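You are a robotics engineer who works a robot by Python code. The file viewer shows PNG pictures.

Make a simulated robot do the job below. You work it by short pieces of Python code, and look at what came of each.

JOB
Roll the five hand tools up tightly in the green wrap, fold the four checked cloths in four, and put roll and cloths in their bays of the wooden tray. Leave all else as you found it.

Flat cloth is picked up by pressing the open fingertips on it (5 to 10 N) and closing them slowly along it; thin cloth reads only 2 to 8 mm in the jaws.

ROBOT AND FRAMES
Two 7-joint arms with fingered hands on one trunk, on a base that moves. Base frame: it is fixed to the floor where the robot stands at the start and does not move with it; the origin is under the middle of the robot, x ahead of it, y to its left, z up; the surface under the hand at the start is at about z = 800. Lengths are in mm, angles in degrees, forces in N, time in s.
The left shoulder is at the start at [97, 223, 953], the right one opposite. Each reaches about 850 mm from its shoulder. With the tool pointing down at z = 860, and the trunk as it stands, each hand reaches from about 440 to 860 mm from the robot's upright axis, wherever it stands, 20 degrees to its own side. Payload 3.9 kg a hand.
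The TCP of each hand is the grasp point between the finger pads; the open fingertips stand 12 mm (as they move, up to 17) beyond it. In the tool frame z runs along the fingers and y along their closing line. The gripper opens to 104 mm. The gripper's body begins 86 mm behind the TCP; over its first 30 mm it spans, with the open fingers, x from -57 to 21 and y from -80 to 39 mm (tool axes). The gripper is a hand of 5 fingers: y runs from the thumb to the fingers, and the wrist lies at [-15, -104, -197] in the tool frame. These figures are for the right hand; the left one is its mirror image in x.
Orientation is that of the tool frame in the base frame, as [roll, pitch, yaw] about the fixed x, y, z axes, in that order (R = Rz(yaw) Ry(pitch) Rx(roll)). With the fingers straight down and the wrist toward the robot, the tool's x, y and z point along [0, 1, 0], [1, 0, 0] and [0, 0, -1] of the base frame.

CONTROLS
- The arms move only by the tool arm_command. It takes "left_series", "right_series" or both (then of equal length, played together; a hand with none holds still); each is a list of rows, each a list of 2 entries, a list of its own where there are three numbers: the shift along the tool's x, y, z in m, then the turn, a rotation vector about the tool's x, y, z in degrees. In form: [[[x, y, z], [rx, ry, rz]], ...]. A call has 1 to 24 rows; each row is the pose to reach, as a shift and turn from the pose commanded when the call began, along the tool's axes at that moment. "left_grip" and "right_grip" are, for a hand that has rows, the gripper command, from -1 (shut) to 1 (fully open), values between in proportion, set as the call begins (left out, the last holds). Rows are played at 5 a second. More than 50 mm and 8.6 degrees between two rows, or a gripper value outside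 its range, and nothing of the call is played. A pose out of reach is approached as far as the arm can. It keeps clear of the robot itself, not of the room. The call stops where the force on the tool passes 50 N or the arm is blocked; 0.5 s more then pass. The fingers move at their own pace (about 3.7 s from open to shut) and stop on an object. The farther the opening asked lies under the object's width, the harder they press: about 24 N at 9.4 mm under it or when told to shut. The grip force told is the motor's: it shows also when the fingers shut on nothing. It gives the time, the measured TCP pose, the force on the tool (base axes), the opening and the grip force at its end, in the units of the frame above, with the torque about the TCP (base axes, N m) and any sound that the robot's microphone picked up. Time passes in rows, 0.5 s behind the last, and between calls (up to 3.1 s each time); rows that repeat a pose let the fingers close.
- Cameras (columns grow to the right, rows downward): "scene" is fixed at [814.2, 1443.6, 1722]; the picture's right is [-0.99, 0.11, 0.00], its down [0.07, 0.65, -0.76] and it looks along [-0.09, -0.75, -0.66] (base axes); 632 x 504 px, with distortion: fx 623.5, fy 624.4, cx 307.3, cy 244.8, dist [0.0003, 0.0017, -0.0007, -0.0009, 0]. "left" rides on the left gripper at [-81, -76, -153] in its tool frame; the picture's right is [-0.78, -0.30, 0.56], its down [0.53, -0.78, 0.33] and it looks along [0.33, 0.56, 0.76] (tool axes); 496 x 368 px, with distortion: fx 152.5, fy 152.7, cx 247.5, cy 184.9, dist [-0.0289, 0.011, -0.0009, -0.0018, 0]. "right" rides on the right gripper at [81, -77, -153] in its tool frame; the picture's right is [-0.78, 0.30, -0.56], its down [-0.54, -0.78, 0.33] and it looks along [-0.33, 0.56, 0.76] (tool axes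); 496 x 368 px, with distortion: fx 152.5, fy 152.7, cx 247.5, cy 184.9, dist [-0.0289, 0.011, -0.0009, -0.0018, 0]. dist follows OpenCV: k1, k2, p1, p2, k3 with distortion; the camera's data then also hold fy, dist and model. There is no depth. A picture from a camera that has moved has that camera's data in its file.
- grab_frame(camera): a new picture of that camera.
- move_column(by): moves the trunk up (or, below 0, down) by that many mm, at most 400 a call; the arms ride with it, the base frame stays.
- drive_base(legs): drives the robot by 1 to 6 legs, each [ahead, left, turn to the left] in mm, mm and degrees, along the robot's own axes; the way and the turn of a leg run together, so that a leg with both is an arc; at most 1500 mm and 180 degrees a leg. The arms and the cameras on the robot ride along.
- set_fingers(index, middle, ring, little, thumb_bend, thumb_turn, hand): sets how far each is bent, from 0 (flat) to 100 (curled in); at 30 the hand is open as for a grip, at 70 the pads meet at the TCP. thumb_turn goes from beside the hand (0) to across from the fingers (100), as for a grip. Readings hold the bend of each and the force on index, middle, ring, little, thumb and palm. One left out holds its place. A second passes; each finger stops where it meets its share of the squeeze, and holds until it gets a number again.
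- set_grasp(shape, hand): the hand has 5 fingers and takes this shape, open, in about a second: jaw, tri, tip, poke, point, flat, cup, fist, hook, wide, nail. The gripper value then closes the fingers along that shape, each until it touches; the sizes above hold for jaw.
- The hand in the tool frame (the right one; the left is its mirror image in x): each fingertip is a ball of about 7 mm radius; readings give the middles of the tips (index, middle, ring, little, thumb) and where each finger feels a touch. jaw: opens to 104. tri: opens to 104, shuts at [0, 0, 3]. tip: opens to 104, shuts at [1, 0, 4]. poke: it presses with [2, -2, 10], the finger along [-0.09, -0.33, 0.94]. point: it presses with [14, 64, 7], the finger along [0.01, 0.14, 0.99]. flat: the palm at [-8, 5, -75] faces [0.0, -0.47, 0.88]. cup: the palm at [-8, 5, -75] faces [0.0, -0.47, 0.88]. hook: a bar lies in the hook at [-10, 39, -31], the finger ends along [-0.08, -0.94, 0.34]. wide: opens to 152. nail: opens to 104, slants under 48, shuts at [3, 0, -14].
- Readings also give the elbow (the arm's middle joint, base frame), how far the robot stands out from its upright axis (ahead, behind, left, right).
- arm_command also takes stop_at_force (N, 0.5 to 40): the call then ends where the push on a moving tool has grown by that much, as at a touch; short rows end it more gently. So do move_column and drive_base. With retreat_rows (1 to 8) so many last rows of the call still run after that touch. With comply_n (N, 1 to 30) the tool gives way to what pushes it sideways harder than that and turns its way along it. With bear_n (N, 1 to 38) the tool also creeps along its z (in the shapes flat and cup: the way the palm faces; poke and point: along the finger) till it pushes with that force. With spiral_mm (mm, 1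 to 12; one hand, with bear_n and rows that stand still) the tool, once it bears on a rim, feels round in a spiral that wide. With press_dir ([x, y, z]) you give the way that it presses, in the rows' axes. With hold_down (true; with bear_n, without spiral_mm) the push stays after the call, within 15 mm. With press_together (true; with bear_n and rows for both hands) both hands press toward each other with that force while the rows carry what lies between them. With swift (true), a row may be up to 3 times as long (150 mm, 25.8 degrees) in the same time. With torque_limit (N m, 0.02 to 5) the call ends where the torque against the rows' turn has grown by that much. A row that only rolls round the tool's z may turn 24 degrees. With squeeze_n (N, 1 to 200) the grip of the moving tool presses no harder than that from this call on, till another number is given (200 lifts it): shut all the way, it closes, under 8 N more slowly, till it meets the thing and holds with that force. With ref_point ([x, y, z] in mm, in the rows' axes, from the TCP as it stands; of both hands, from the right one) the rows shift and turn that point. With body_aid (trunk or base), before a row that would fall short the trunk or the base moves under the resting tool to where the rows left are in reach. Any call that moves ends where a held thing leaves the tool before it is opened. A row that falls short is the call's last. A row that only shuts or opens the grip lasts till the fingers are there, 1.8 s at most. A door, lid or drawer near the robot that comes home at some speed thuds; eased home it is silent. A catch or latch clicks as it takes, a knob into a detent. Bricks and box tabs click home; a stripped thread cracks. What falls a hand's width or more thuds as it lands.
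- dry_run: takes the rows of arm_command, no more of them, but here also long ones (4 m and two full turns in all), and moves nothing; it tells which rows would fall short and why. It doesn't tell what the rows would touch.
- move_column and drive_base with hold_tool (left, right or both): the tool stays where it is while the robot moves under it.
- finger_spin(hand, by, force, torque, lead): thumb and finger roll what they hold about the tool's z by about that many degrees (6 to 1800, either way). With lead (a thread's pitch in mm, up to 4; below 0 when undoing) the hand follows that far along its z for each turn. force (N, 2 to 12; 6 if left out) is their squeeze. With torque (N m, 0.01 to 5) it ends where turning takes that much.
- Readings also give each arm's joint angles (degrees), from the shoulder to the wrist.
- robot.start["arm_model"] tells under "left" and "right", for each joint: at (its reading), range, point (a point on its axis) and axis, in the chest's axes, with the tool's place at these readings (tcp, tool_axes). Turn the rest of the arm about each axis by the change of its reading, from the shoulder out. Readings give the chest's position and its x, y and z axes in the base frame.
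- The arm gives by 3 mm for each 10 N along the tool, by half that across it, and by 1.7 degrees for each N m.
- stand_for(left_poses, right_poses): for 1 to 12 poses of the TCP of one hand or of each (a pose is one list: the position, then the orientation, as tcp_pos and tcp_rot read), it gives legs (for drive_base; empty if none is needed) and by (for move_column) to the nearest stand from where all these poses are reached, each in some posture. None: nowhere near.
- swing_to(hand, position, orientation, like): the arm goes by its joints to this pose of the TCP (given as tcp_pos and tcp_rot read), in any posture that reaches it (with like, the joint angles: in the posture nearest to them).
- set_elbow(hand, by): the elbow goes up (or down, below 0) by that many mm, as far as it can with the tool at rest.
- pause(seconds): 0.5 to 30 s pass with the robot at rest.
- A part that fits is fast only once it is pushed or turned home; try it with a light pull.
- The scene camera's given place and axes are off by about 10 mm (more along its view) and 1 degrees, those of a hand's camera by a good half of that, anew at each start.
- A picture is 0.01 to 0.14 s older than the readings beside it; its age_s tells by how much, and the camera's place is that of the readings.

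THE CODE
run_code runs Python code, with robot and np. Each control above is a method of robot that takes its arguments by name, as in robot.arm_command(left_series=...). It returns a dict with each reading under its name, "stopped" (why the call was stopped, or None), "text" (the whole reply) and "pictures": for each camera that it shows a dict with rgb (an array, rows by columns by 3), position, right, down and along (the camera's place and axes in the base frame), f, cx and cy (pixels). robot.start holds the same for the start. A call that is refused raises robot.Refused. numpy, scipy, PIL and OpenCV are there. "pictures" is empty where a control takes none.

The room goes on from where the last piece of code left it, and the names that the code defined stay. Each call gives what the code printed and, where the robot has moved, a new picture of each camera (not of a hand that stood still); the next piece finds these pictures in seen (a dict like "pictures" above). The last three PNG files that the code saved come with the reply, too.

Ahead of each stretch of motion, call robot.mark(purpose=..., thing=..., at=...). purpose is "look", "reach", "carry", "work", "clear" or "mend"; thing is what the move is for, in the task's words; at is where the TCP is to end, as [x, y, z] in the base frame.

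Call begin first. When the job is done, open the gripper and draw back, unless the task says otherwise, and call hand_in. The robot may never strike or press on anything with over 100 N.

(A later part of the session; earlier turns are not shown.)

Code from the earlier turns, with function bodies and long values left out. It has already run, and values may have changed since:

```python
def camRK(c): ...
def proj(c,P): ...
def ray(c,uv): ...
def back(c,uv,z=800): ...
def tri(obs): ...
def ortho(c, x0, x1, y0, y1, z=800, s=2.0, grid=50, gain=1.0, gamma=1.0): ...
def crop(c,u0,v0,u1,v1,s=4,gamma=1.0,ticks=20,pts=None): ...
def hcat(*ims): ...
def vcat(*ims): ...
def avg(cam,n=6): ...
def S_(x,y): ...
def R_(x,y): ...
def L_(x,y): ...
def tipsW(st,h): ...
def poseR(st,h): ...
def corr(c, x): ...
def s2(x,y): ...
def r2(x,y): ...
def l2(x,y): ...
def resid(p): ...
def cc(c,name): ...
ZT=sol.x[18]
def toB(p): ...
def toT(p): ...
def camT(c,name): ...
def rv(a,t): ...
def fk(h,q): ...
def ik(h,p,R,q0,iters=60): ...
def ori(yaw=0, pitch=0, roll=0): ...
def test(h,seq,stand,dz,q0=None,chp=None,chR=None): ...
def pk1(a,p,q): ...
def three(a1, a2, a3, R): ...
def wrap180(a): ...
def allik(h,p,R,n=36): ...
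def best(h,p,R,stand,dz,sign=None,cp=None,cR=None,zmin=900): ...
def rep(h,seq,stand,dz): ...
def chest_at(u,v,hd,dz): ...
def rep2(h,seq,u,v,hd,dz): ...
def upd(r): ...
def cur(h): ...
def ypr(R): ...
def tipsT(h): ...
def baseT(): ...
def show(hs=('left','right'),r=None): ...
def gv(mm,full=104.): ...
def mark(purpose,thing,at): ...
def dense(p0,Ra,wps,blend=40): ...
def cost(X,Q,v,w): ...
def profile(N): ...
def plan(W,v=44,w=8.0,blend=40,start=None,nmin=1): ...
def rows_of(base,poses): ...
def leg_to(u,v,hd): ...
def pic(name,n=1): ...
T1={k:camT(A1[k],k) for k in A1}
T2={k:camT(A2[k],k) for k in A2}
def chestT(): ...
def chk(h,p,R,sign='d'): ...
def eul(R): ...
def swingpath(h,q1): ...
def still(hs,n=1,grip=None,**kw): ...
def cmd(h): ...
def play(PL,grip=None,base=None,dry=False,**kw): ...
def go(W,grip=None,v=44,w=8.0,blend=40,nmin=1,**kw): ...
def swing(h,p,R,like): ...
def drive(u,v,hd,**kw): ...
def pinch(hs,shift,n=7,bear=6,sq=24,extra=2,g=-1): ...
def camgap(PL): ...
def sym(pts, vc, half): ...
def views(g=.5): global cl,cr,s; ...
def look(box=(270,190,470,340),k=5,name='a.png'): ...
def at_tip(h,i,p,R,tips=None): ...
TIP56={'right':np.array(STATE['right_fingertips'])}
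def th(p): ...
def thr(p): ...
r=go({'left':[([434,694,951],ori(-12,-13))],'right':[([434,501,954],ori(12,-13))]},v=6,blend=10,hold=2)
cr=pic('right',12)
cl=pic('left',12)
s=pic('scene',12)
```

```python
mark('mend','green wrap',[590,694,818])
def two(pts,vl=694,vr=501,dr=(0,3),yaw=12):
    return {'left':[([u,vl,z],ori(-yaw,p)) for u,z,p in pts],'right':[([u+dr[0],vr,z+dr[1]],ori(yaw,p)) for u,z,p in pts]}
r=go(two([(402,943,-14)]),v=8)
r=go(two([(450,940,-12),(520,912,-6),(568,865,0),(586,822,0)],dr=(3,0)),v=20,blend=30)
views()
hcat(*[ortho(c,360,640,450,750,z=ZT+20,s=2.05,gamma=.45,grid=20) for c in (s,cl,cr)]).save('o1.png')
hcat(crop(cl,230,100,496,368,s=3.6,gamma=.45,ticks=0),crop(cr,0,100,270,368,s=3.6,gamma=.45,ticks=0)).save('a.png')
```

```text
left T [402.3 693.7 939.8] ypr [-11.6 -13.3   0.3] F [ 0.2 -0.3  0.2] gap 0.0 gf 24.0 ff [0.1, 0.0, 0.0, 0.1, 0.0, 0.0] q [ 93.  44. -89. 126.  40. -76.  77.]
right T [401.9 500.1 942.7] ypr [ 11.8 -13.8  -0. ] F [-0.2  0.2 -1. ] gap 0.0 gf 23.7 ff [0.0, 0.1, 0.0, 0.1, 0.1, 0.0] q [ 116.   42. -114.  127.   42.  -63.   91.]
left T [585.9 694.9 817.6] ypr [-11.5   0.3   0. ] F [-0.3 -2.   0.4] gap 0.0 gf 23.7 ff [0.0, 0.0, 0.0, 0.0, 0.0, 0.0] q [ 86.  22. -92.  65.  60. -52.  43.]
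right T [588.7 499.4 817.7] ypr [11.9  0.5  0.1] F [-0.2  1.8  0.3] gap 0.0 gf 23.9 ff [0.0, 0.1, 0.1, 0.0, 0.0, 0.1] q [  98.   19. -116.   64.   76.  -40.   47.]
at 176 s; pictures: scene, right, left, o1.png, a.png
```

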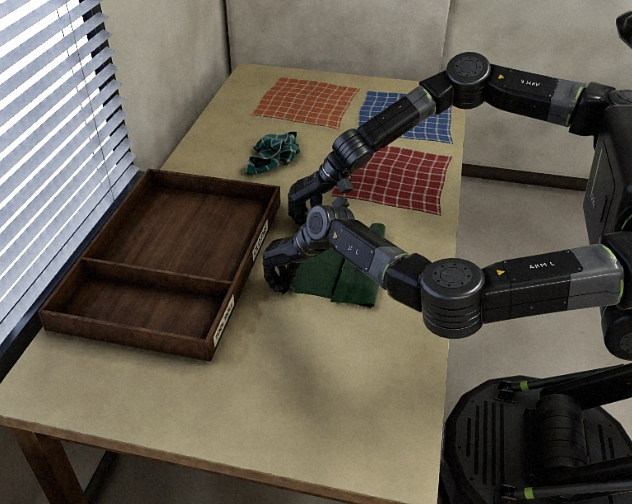

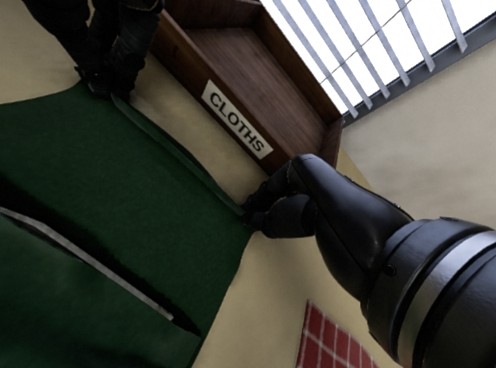

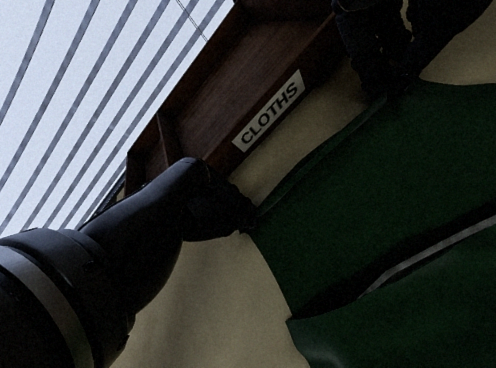

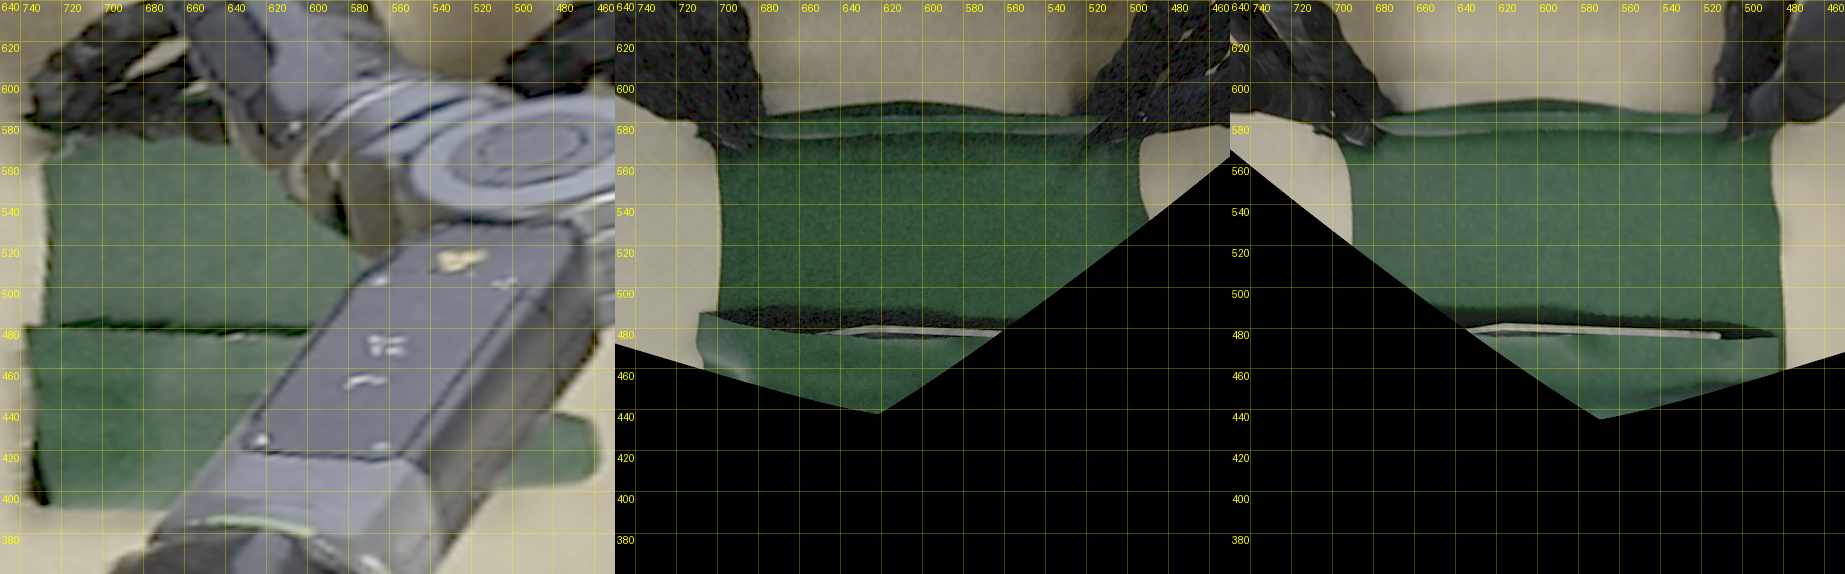

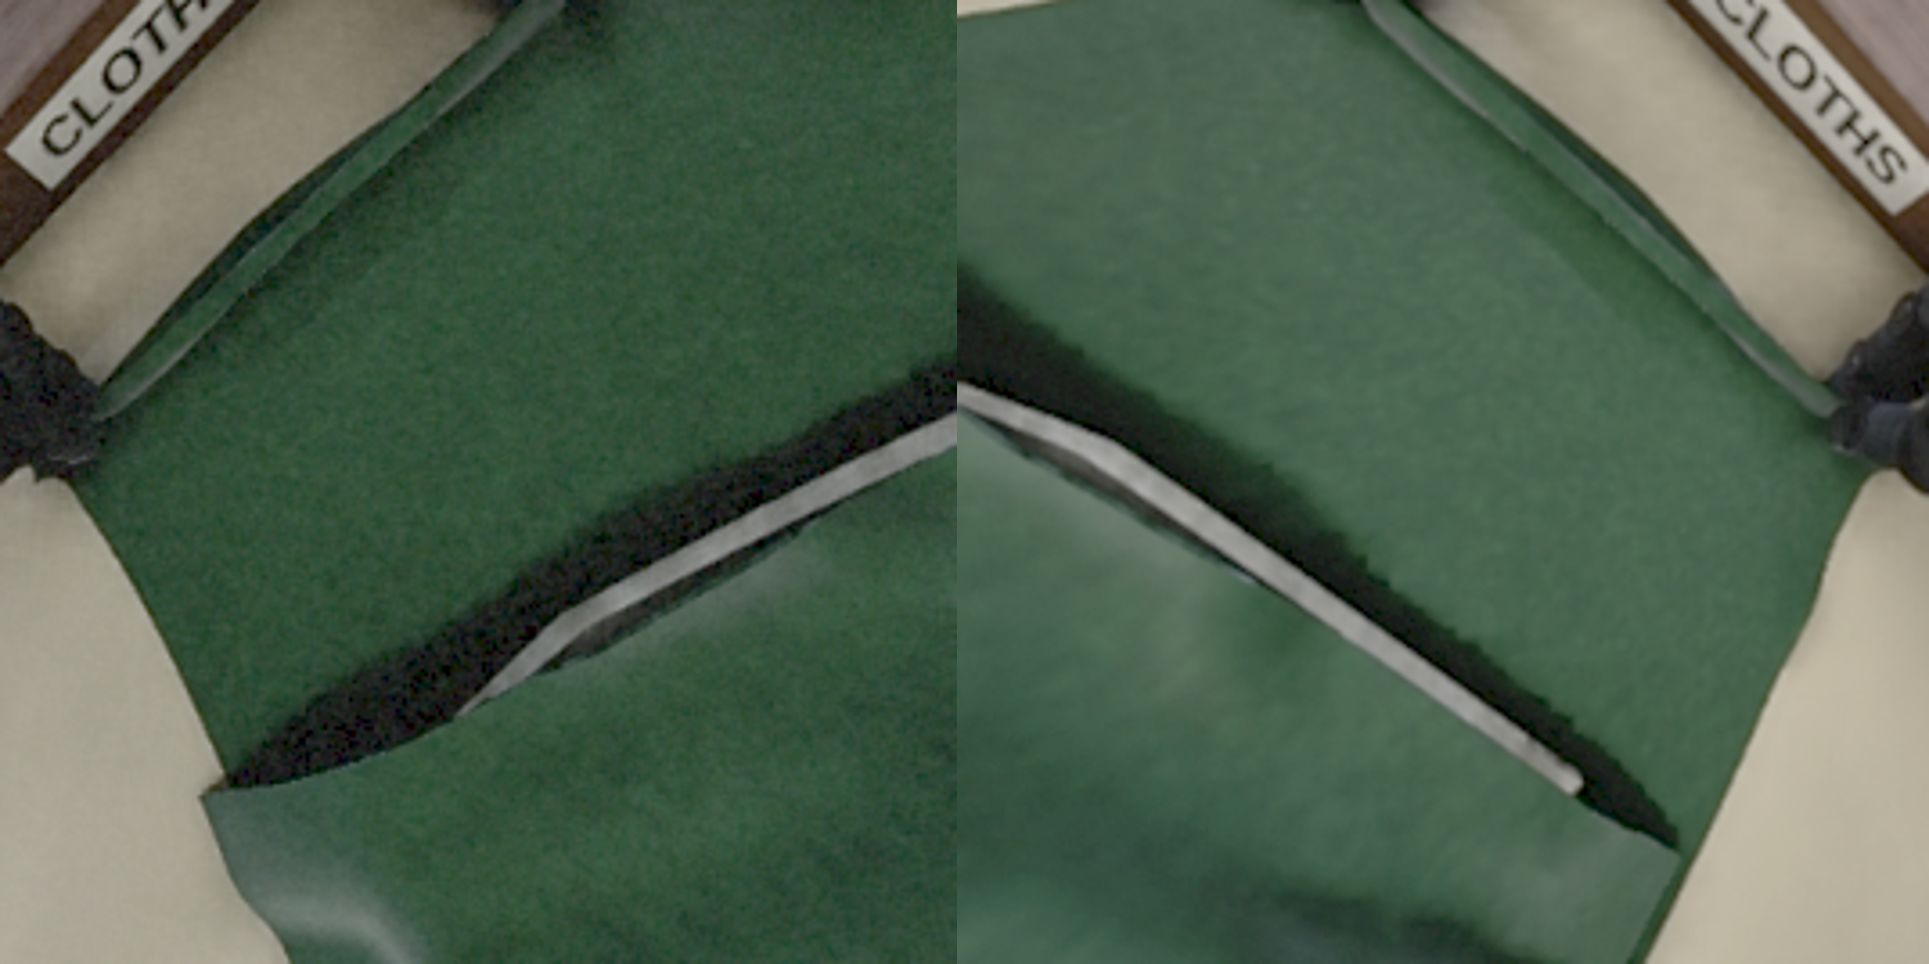

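```python
mark('clear','green wrap',[586,694,850])
r=go({'left':[([586,694,818],None)],'right':[([589,501,818],None)]},grip={'left':gv(23),'right':gv(23)},v=3,hold=3)
mark('mend','hand tools',[508,600,814])
r=go({'left':[([586,696,850],None),([470,780,885],ori(0,25,-13))],'right':[([589,501,850],None),([520,560,865],ori(3,0,8))]},v=30,blend=20)
views()
vcat(*[hcat(*[ortho(c,360,630,450,750,z=ZT+dz,s=2.05,gamma=.45,grid=20) for c in (s,cl,cr)]) for dz in (2,20)]).save('o1.png')
hcat(crop(cl,230,60,496,300,s=3.6,gamma=.45,ticks=0),crop(cr,0,100,270,368,s=3.6,gamma=.45,ticks=0)).save('a.png'); print(cl['position'],cr['position'])
```

```text
left T [586.  695.4 813.6] ypr [-11.5   0.3   0.1] F [-0.1  0.3  0.4] gap 24.1 gf 0.0 ff [0.0, 0.0, 0.0, 0.0, 0.0, 0.0] q [ 86.  22. -92.  65.  60. -52.  43.]
right T [589.1 499.5 814. ] ypr [11.9  0.5  0. ] F [ 0.3 -0.1  0. ] gap 23.8 gf 0.0 ff [0.0, 0.0, 0.1, 0.0, 0.2, 0.0] q [  98.   19. -116.   64.   76.  -39.   48.]
left T [469.7 781.4 882.3] ypr [  0.1  25.4 -12.9] F [-0.3  0.3  0. ] gap 24.1 gf 0.1 ff [0.0, 0.0, 0.1, 0.1, 0.0, 0.1] q [ 90.  40. -84.  81.  86. -76.  47.]
right T [520.2 558.7 861.3] ypr [2.7 0.4 7.8] F [ 0.1 -0.2 -0.2] gap 23.8 gf 0.1 ff [0.0, 0.0, 0.1, 0.0, 0.0, 0.0] q [ 105.   21. -115.   86.   65.  -48.   80.]
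[ 475.3  735.8 1061.9] [ 443.2  614.2 1022.9]
at 180 s; pictures: scene, right, left, o1.png, a.png
```

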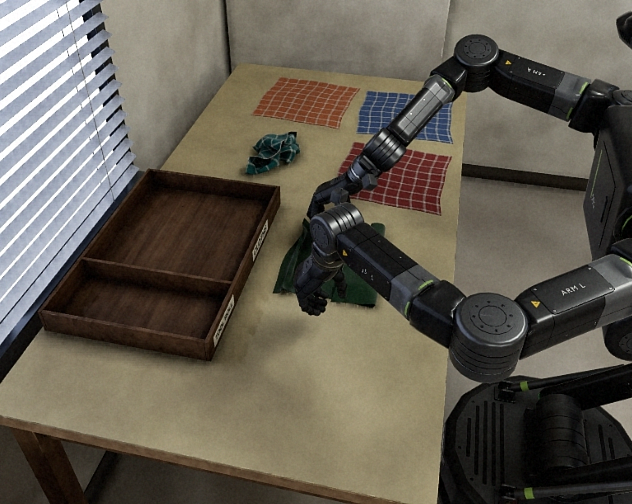

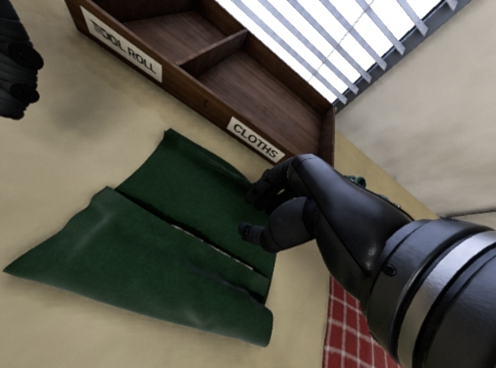

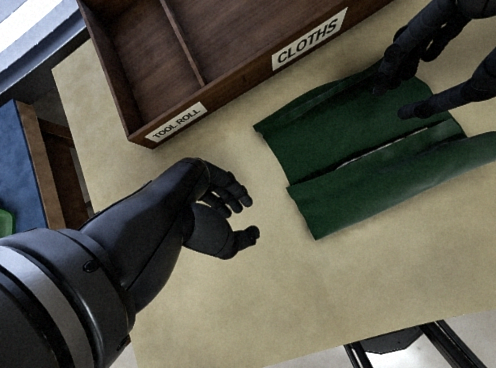

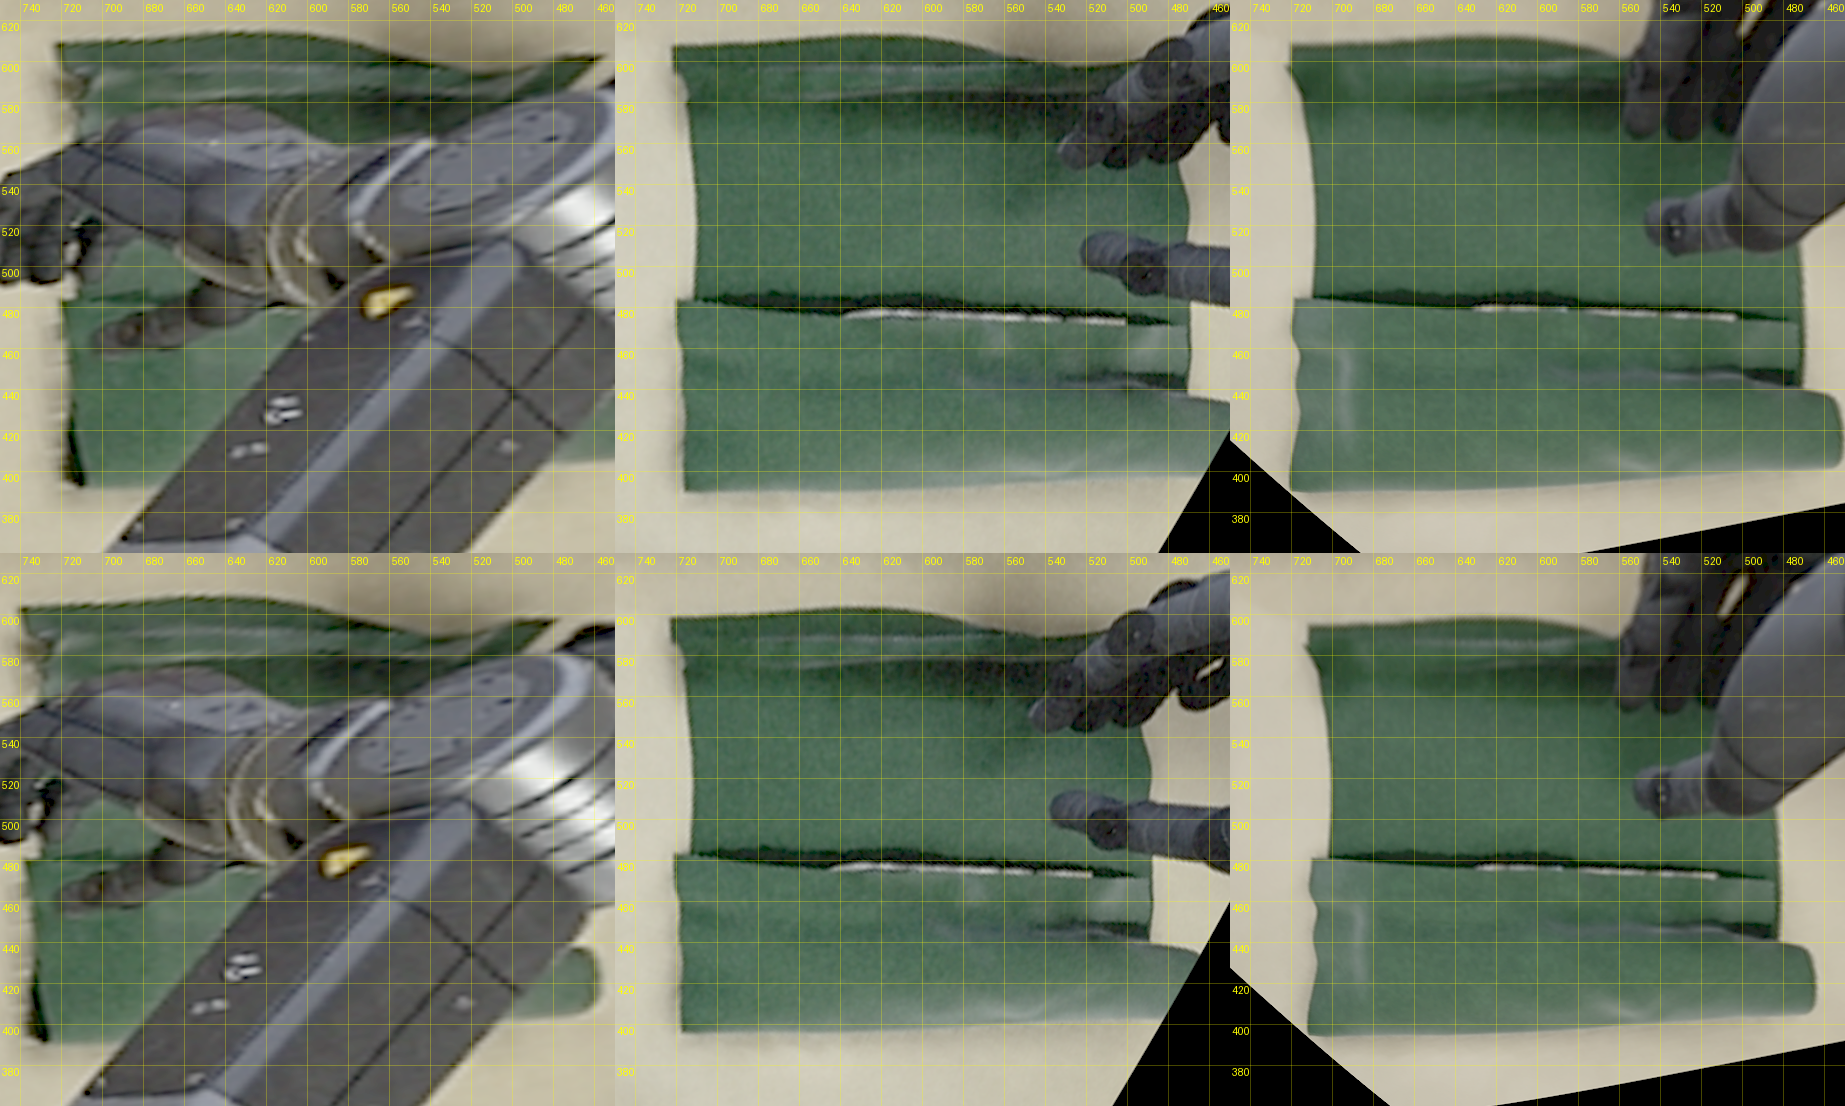

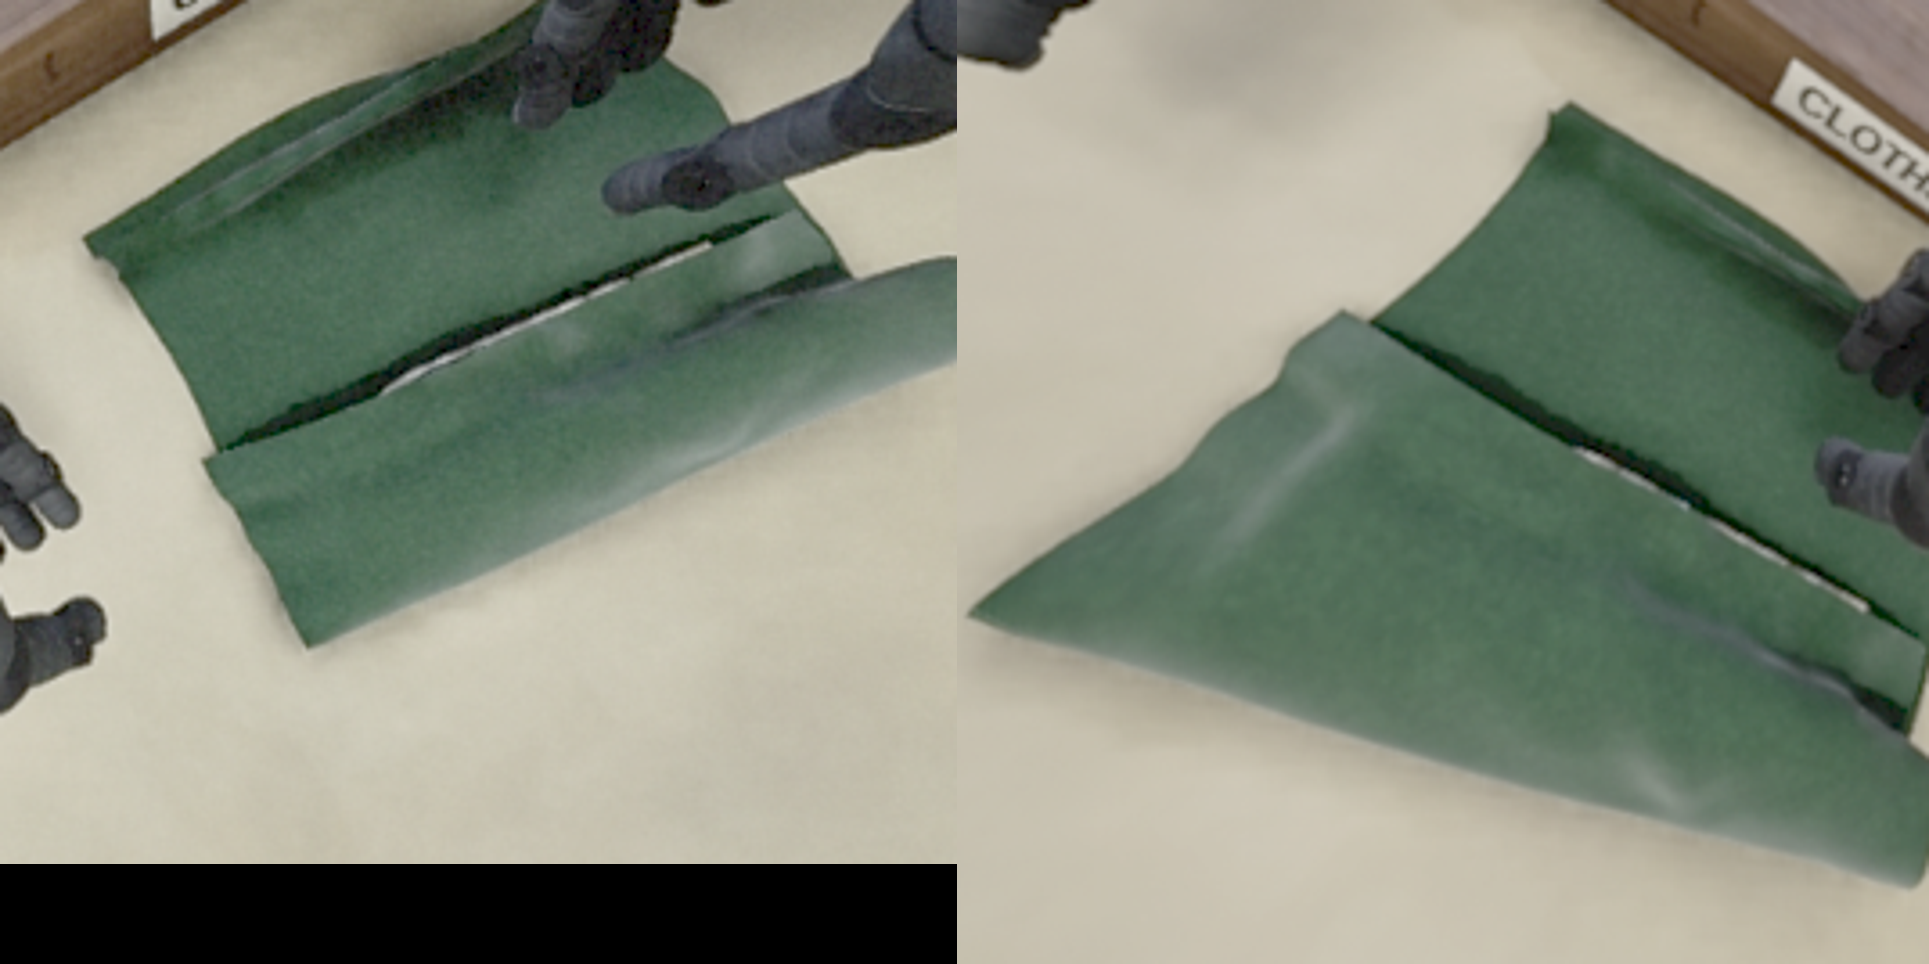

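```python
look()
print(show())
```

```text
left T [469.7 781.4 882.3] ypr [  0.1  25.4 -12.9] F [-0.3  0.3  0. ] gap 24.1 gf 0.1 ff [0.0, 0.0, 0.1, 0.1, 0.0, 0.1] q [ 90.  40. -84.  81.  86. -76.  47.]
right T [520.2 558.7 861.3] ypr [2.7 0.4 7.8] F [ 0.1 -0.2 -0.2] gap 23.8 gf 0.1 ff [0.0, 0.0, 0.1, 0.0, 0.0, 0.0] q [ 105.   21. -115.   86.   65.  -48.   80.]
None
at 180 s; pictures: a.png
```

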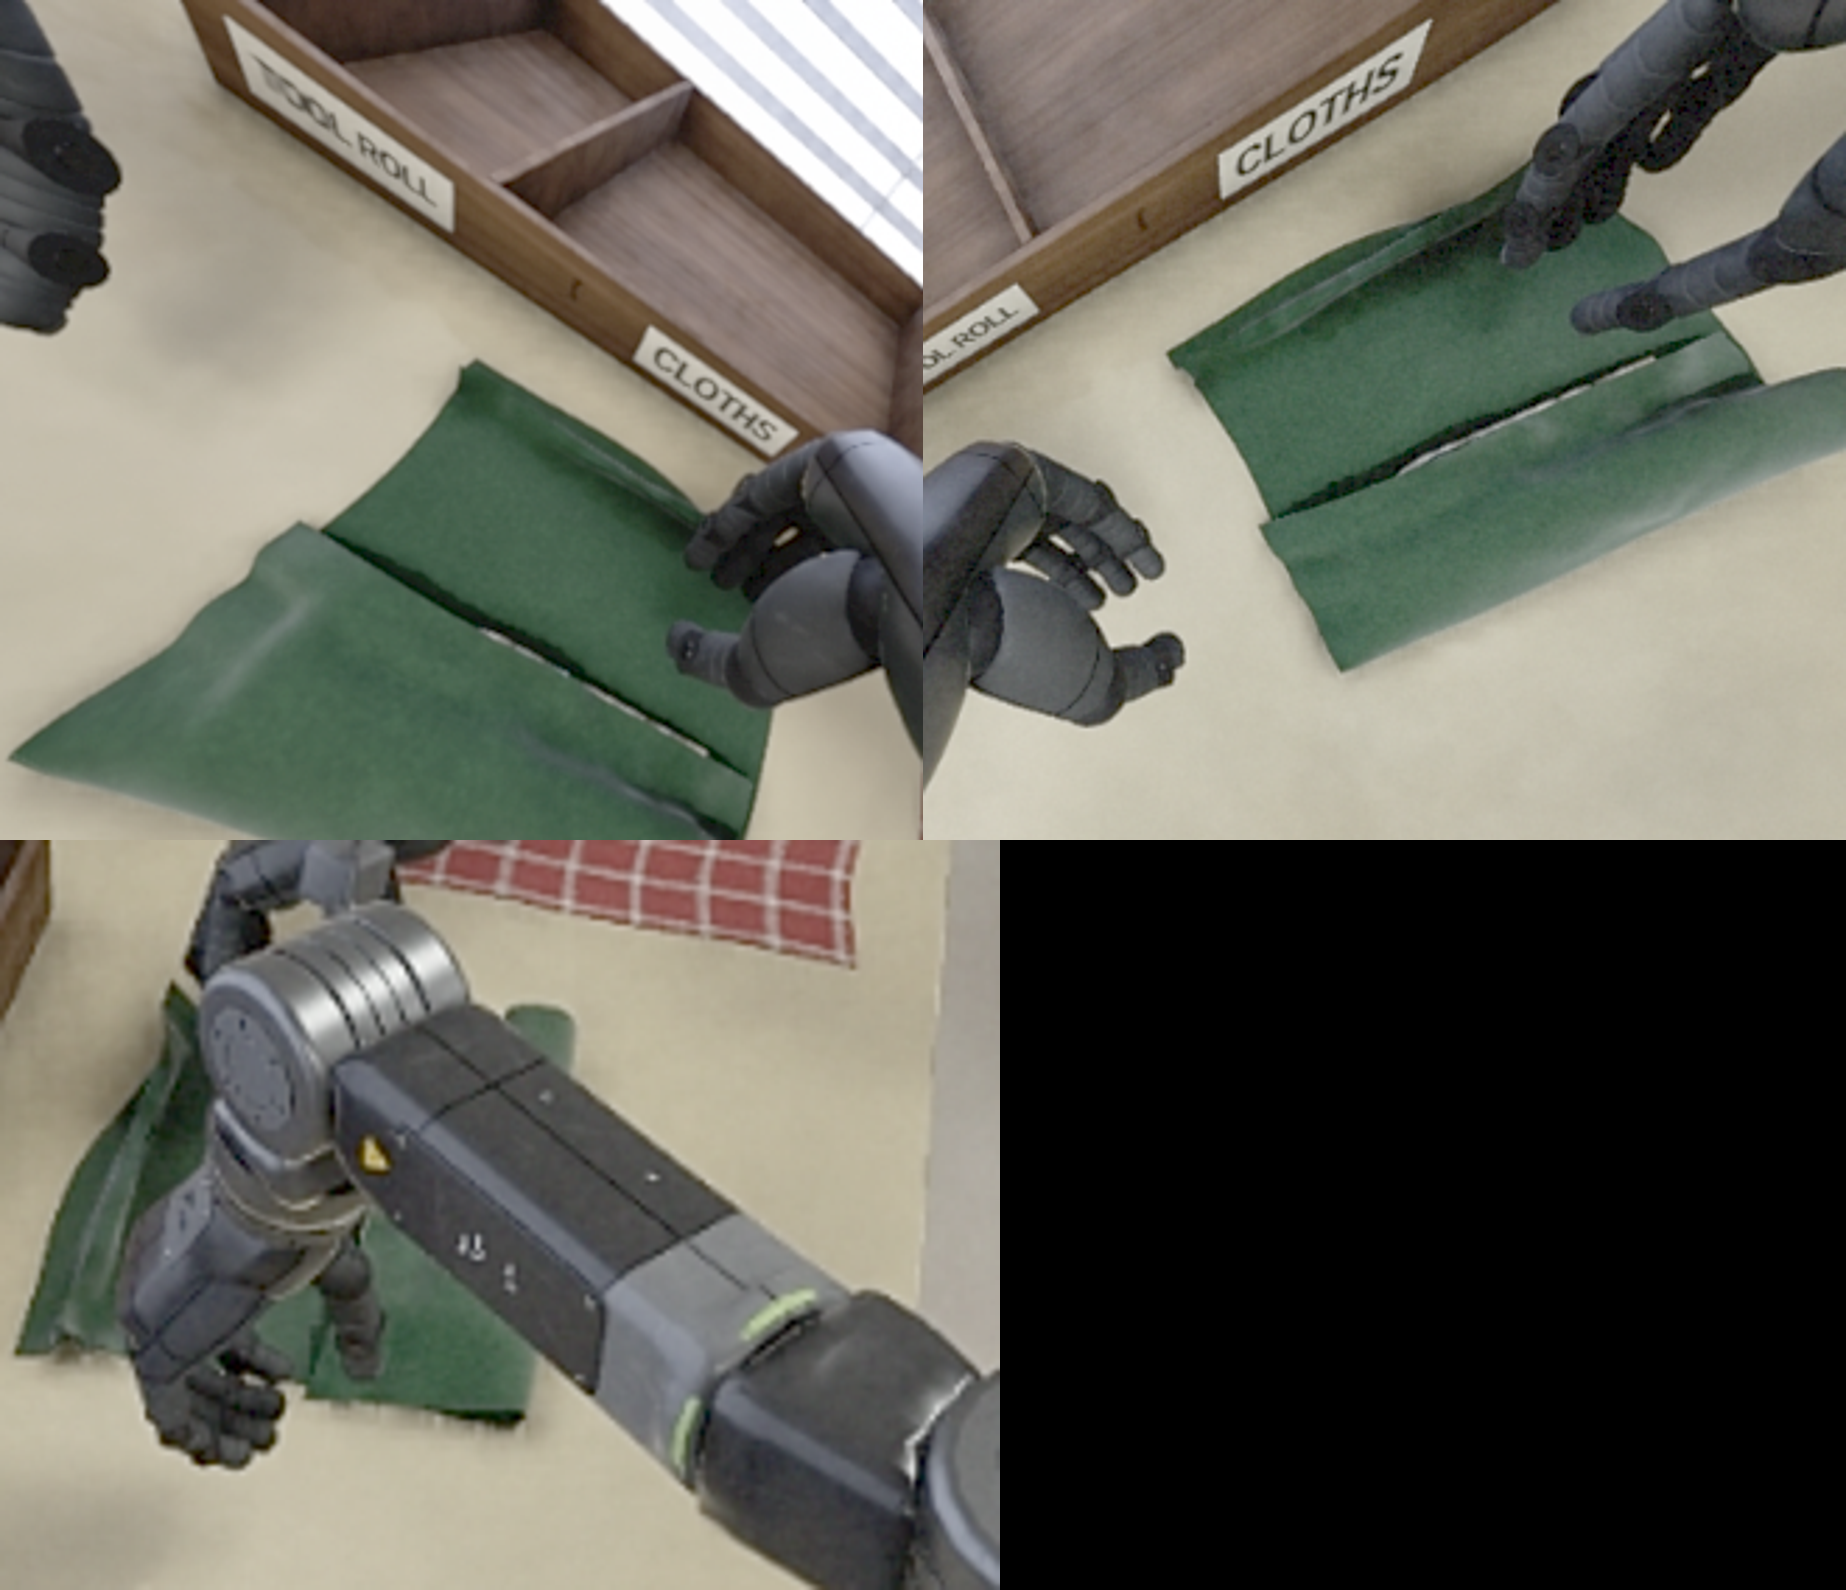

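```python
a=ortho(cl,370,640,450,750,z=802,s=3,gamma=.5,grid=20)
b=ortho(cl,370,640,450,750,z=822,s=3,gamma=.5,grid=20)
hcat(a,b).save('a.png')
a=ortho(cr,370,640,450,750,z=802,s=3,gamma=.5,grid=20)
b=ortho(cr,370,640,450,750,z=822,s=3,gamma=.5,grid=20)
hcat(a,b).save('b.png')
print(tipsT('right')); print(tipsT('left'))
```

```text
[[538.6 565.2 858.7]
 [538.9 548.5 856.4]
 [539.8 532.6 857.4]
 [543.6 516.2 867.2]
 [499.6 558.2 858.6]]
[[485.8 774.7 871.2]
 [484.1 791.2 868.2]
 [484.6 807.4 869.1]
 [489.1 825.8 875.2]
 [450.  780.7 888.2]]
at 180 s; pictures: a.png, b.png
```

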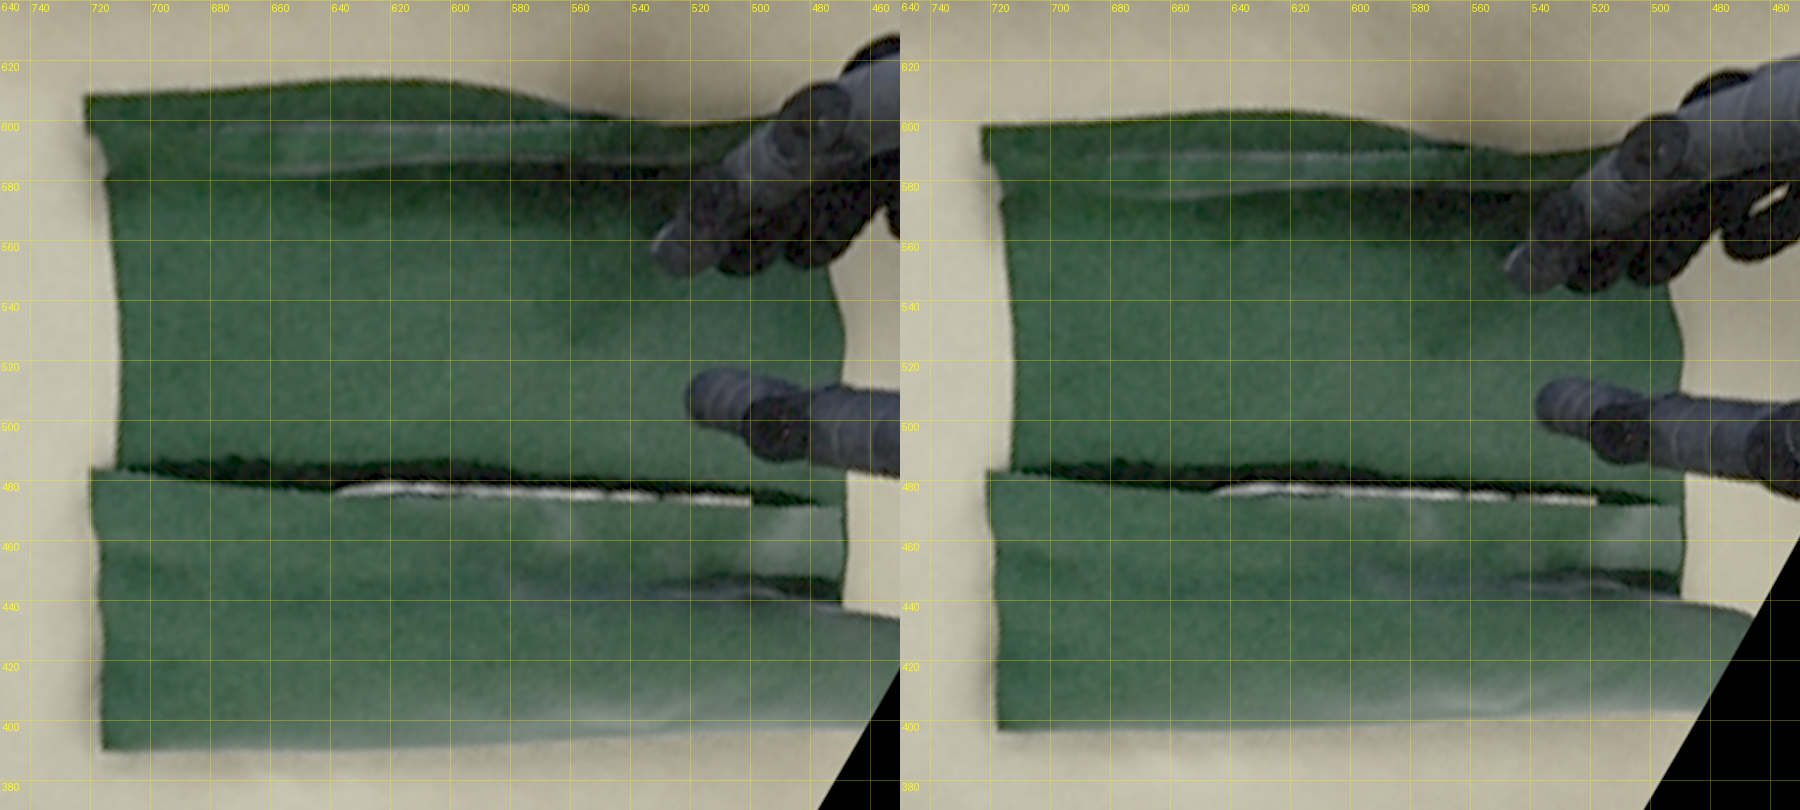

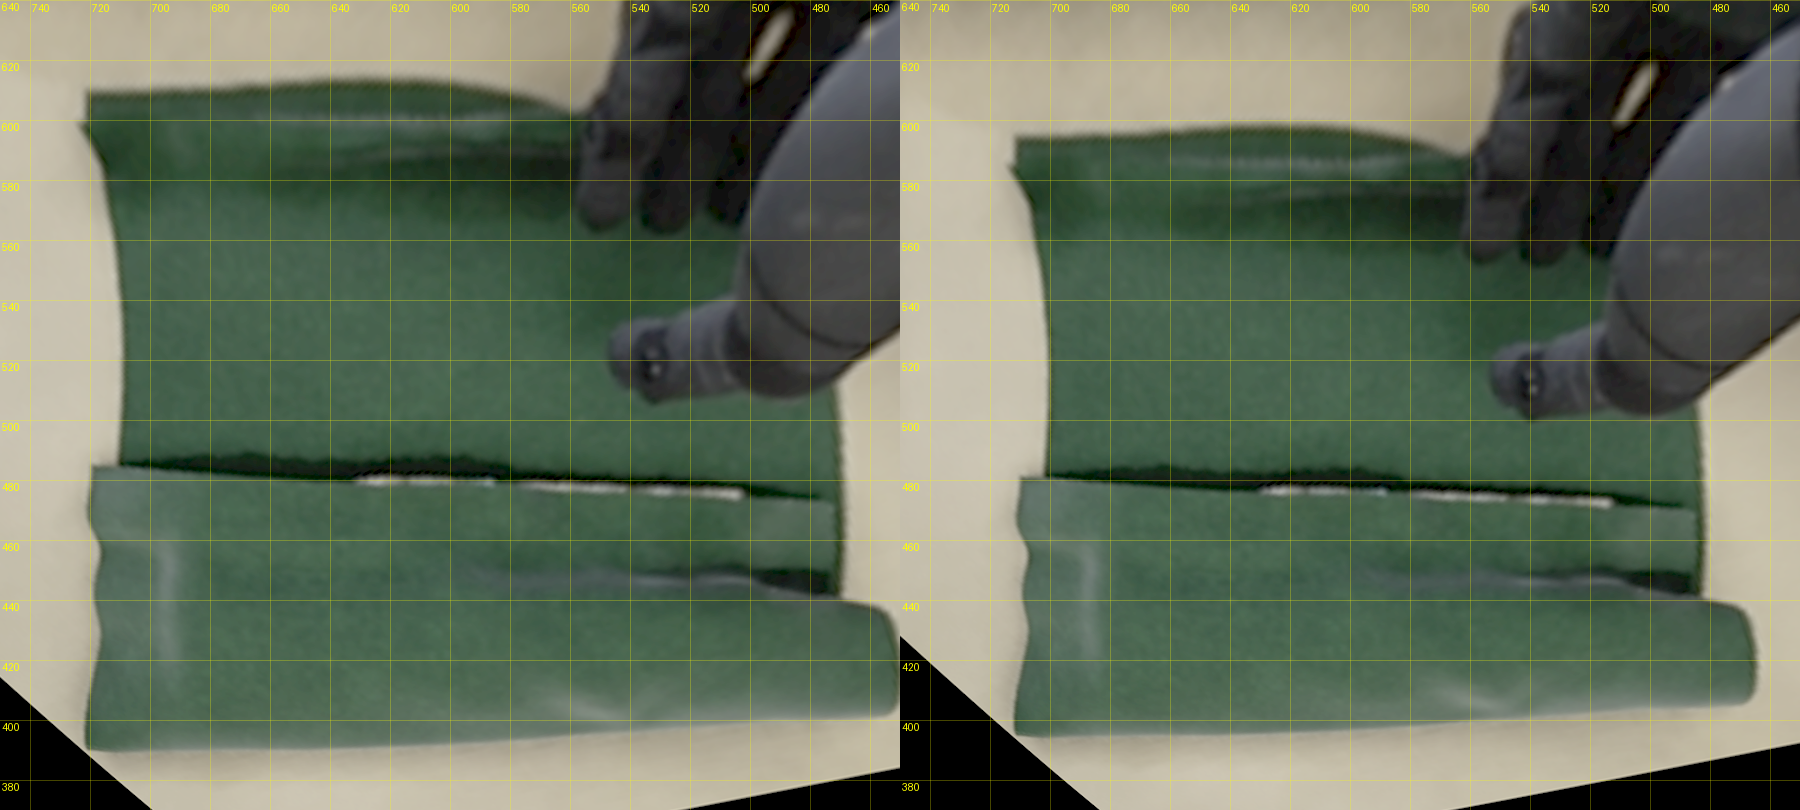

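```python
import os
print([f for f in os.listdir('.')][:50])
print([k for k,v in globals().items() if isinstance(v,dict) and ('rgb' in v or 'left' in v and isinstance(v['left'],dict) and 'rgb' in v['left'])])
ims=[]
for T in (T1,T2):
    ims.append(hcat(*[ortho(T[n],250,680,430,1100,z=810,s=0.9,gamma=.6,grid=50) for n in ('scene','left','right')]))
vcat(*ims).save('a.png')
```

```text
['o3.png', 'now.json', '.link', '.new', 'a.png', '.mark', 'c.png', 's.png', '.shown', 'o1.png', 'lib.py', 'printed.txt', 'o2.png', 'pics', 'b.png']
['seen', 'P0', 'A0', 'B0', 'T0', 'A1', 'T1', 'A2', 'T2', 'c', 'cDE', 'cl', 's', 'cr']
at 180 s; pictures: a.png
```

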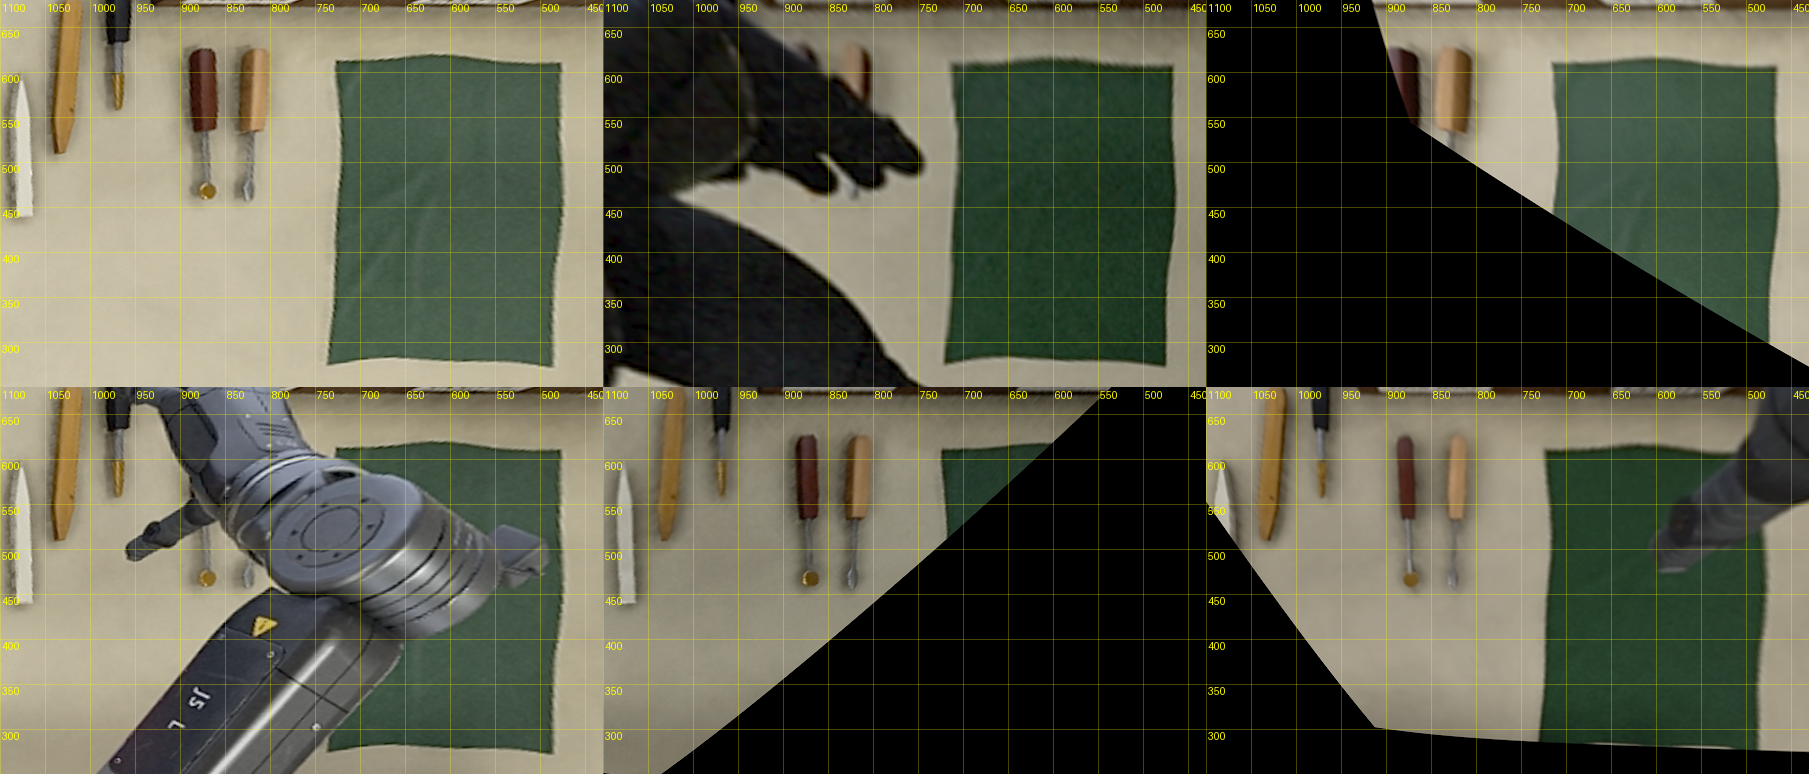

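```python
print(TIP56)
R=ori(1,0,8)
W={'right':[((445,566,868),R),((435,568,856),R)]}
PL=plan(W,v=9,start={'right':cmd('right')})
print(len(PL['right']))
print(camgap({'right':PL['right'],'left':[cur('left')]*len(PL['right'])}))
```

```text
{'right': array([[  5.9,  34.9,   3.8],
       [-11.6,  35.5,   4.2],
       [-27.9,  35.3,  -0.3],
       [-43.1,  37.2, -12.5],
       [  0.5, -36.2,   3.2]]), 'left': array([[ -5.9,  34.9,   3.8],
       [ 11.6,  35.5,   4.2],
       [ 27.9,  35.3,  -0.3],
       [ 43.1,  37.2, -12.5],
       [ -0.5, -36.2,   3.2]])}
12
132.3644593260494
at 180 s; pictures: none, as the robot has not moved
```

```python
mark('reach','hand tools',(436,568,817))
R=ori(1,0,8)
r=go({'right':[((455,566,866),R),((436,568,852),R),((436,568,819.5),R)]},grip={'right':gv(100)},v=9,blend=20)
print(tipsT('right'))
look()
```

```text
right T [435.8 566.8 816.1] ypr [0.7 0.3 7.7] F [-0.2  0.  -0.2] gap 97.6 gf 0.1 ff [0.0, 0.0, 0.0, 0.0, 0.1, 0.1] q [ 102.   24. -117.  104.   48.  -56.  102.]
[[493.7 573.5 813.2]
 [492.5 556.9 810.2]
 [493.5 539.7 812.2]
 [490.7 523.6 828. ]
 [378.6 566.6 814. ]]
at 183 s; pictures: scene, right, a.png
```

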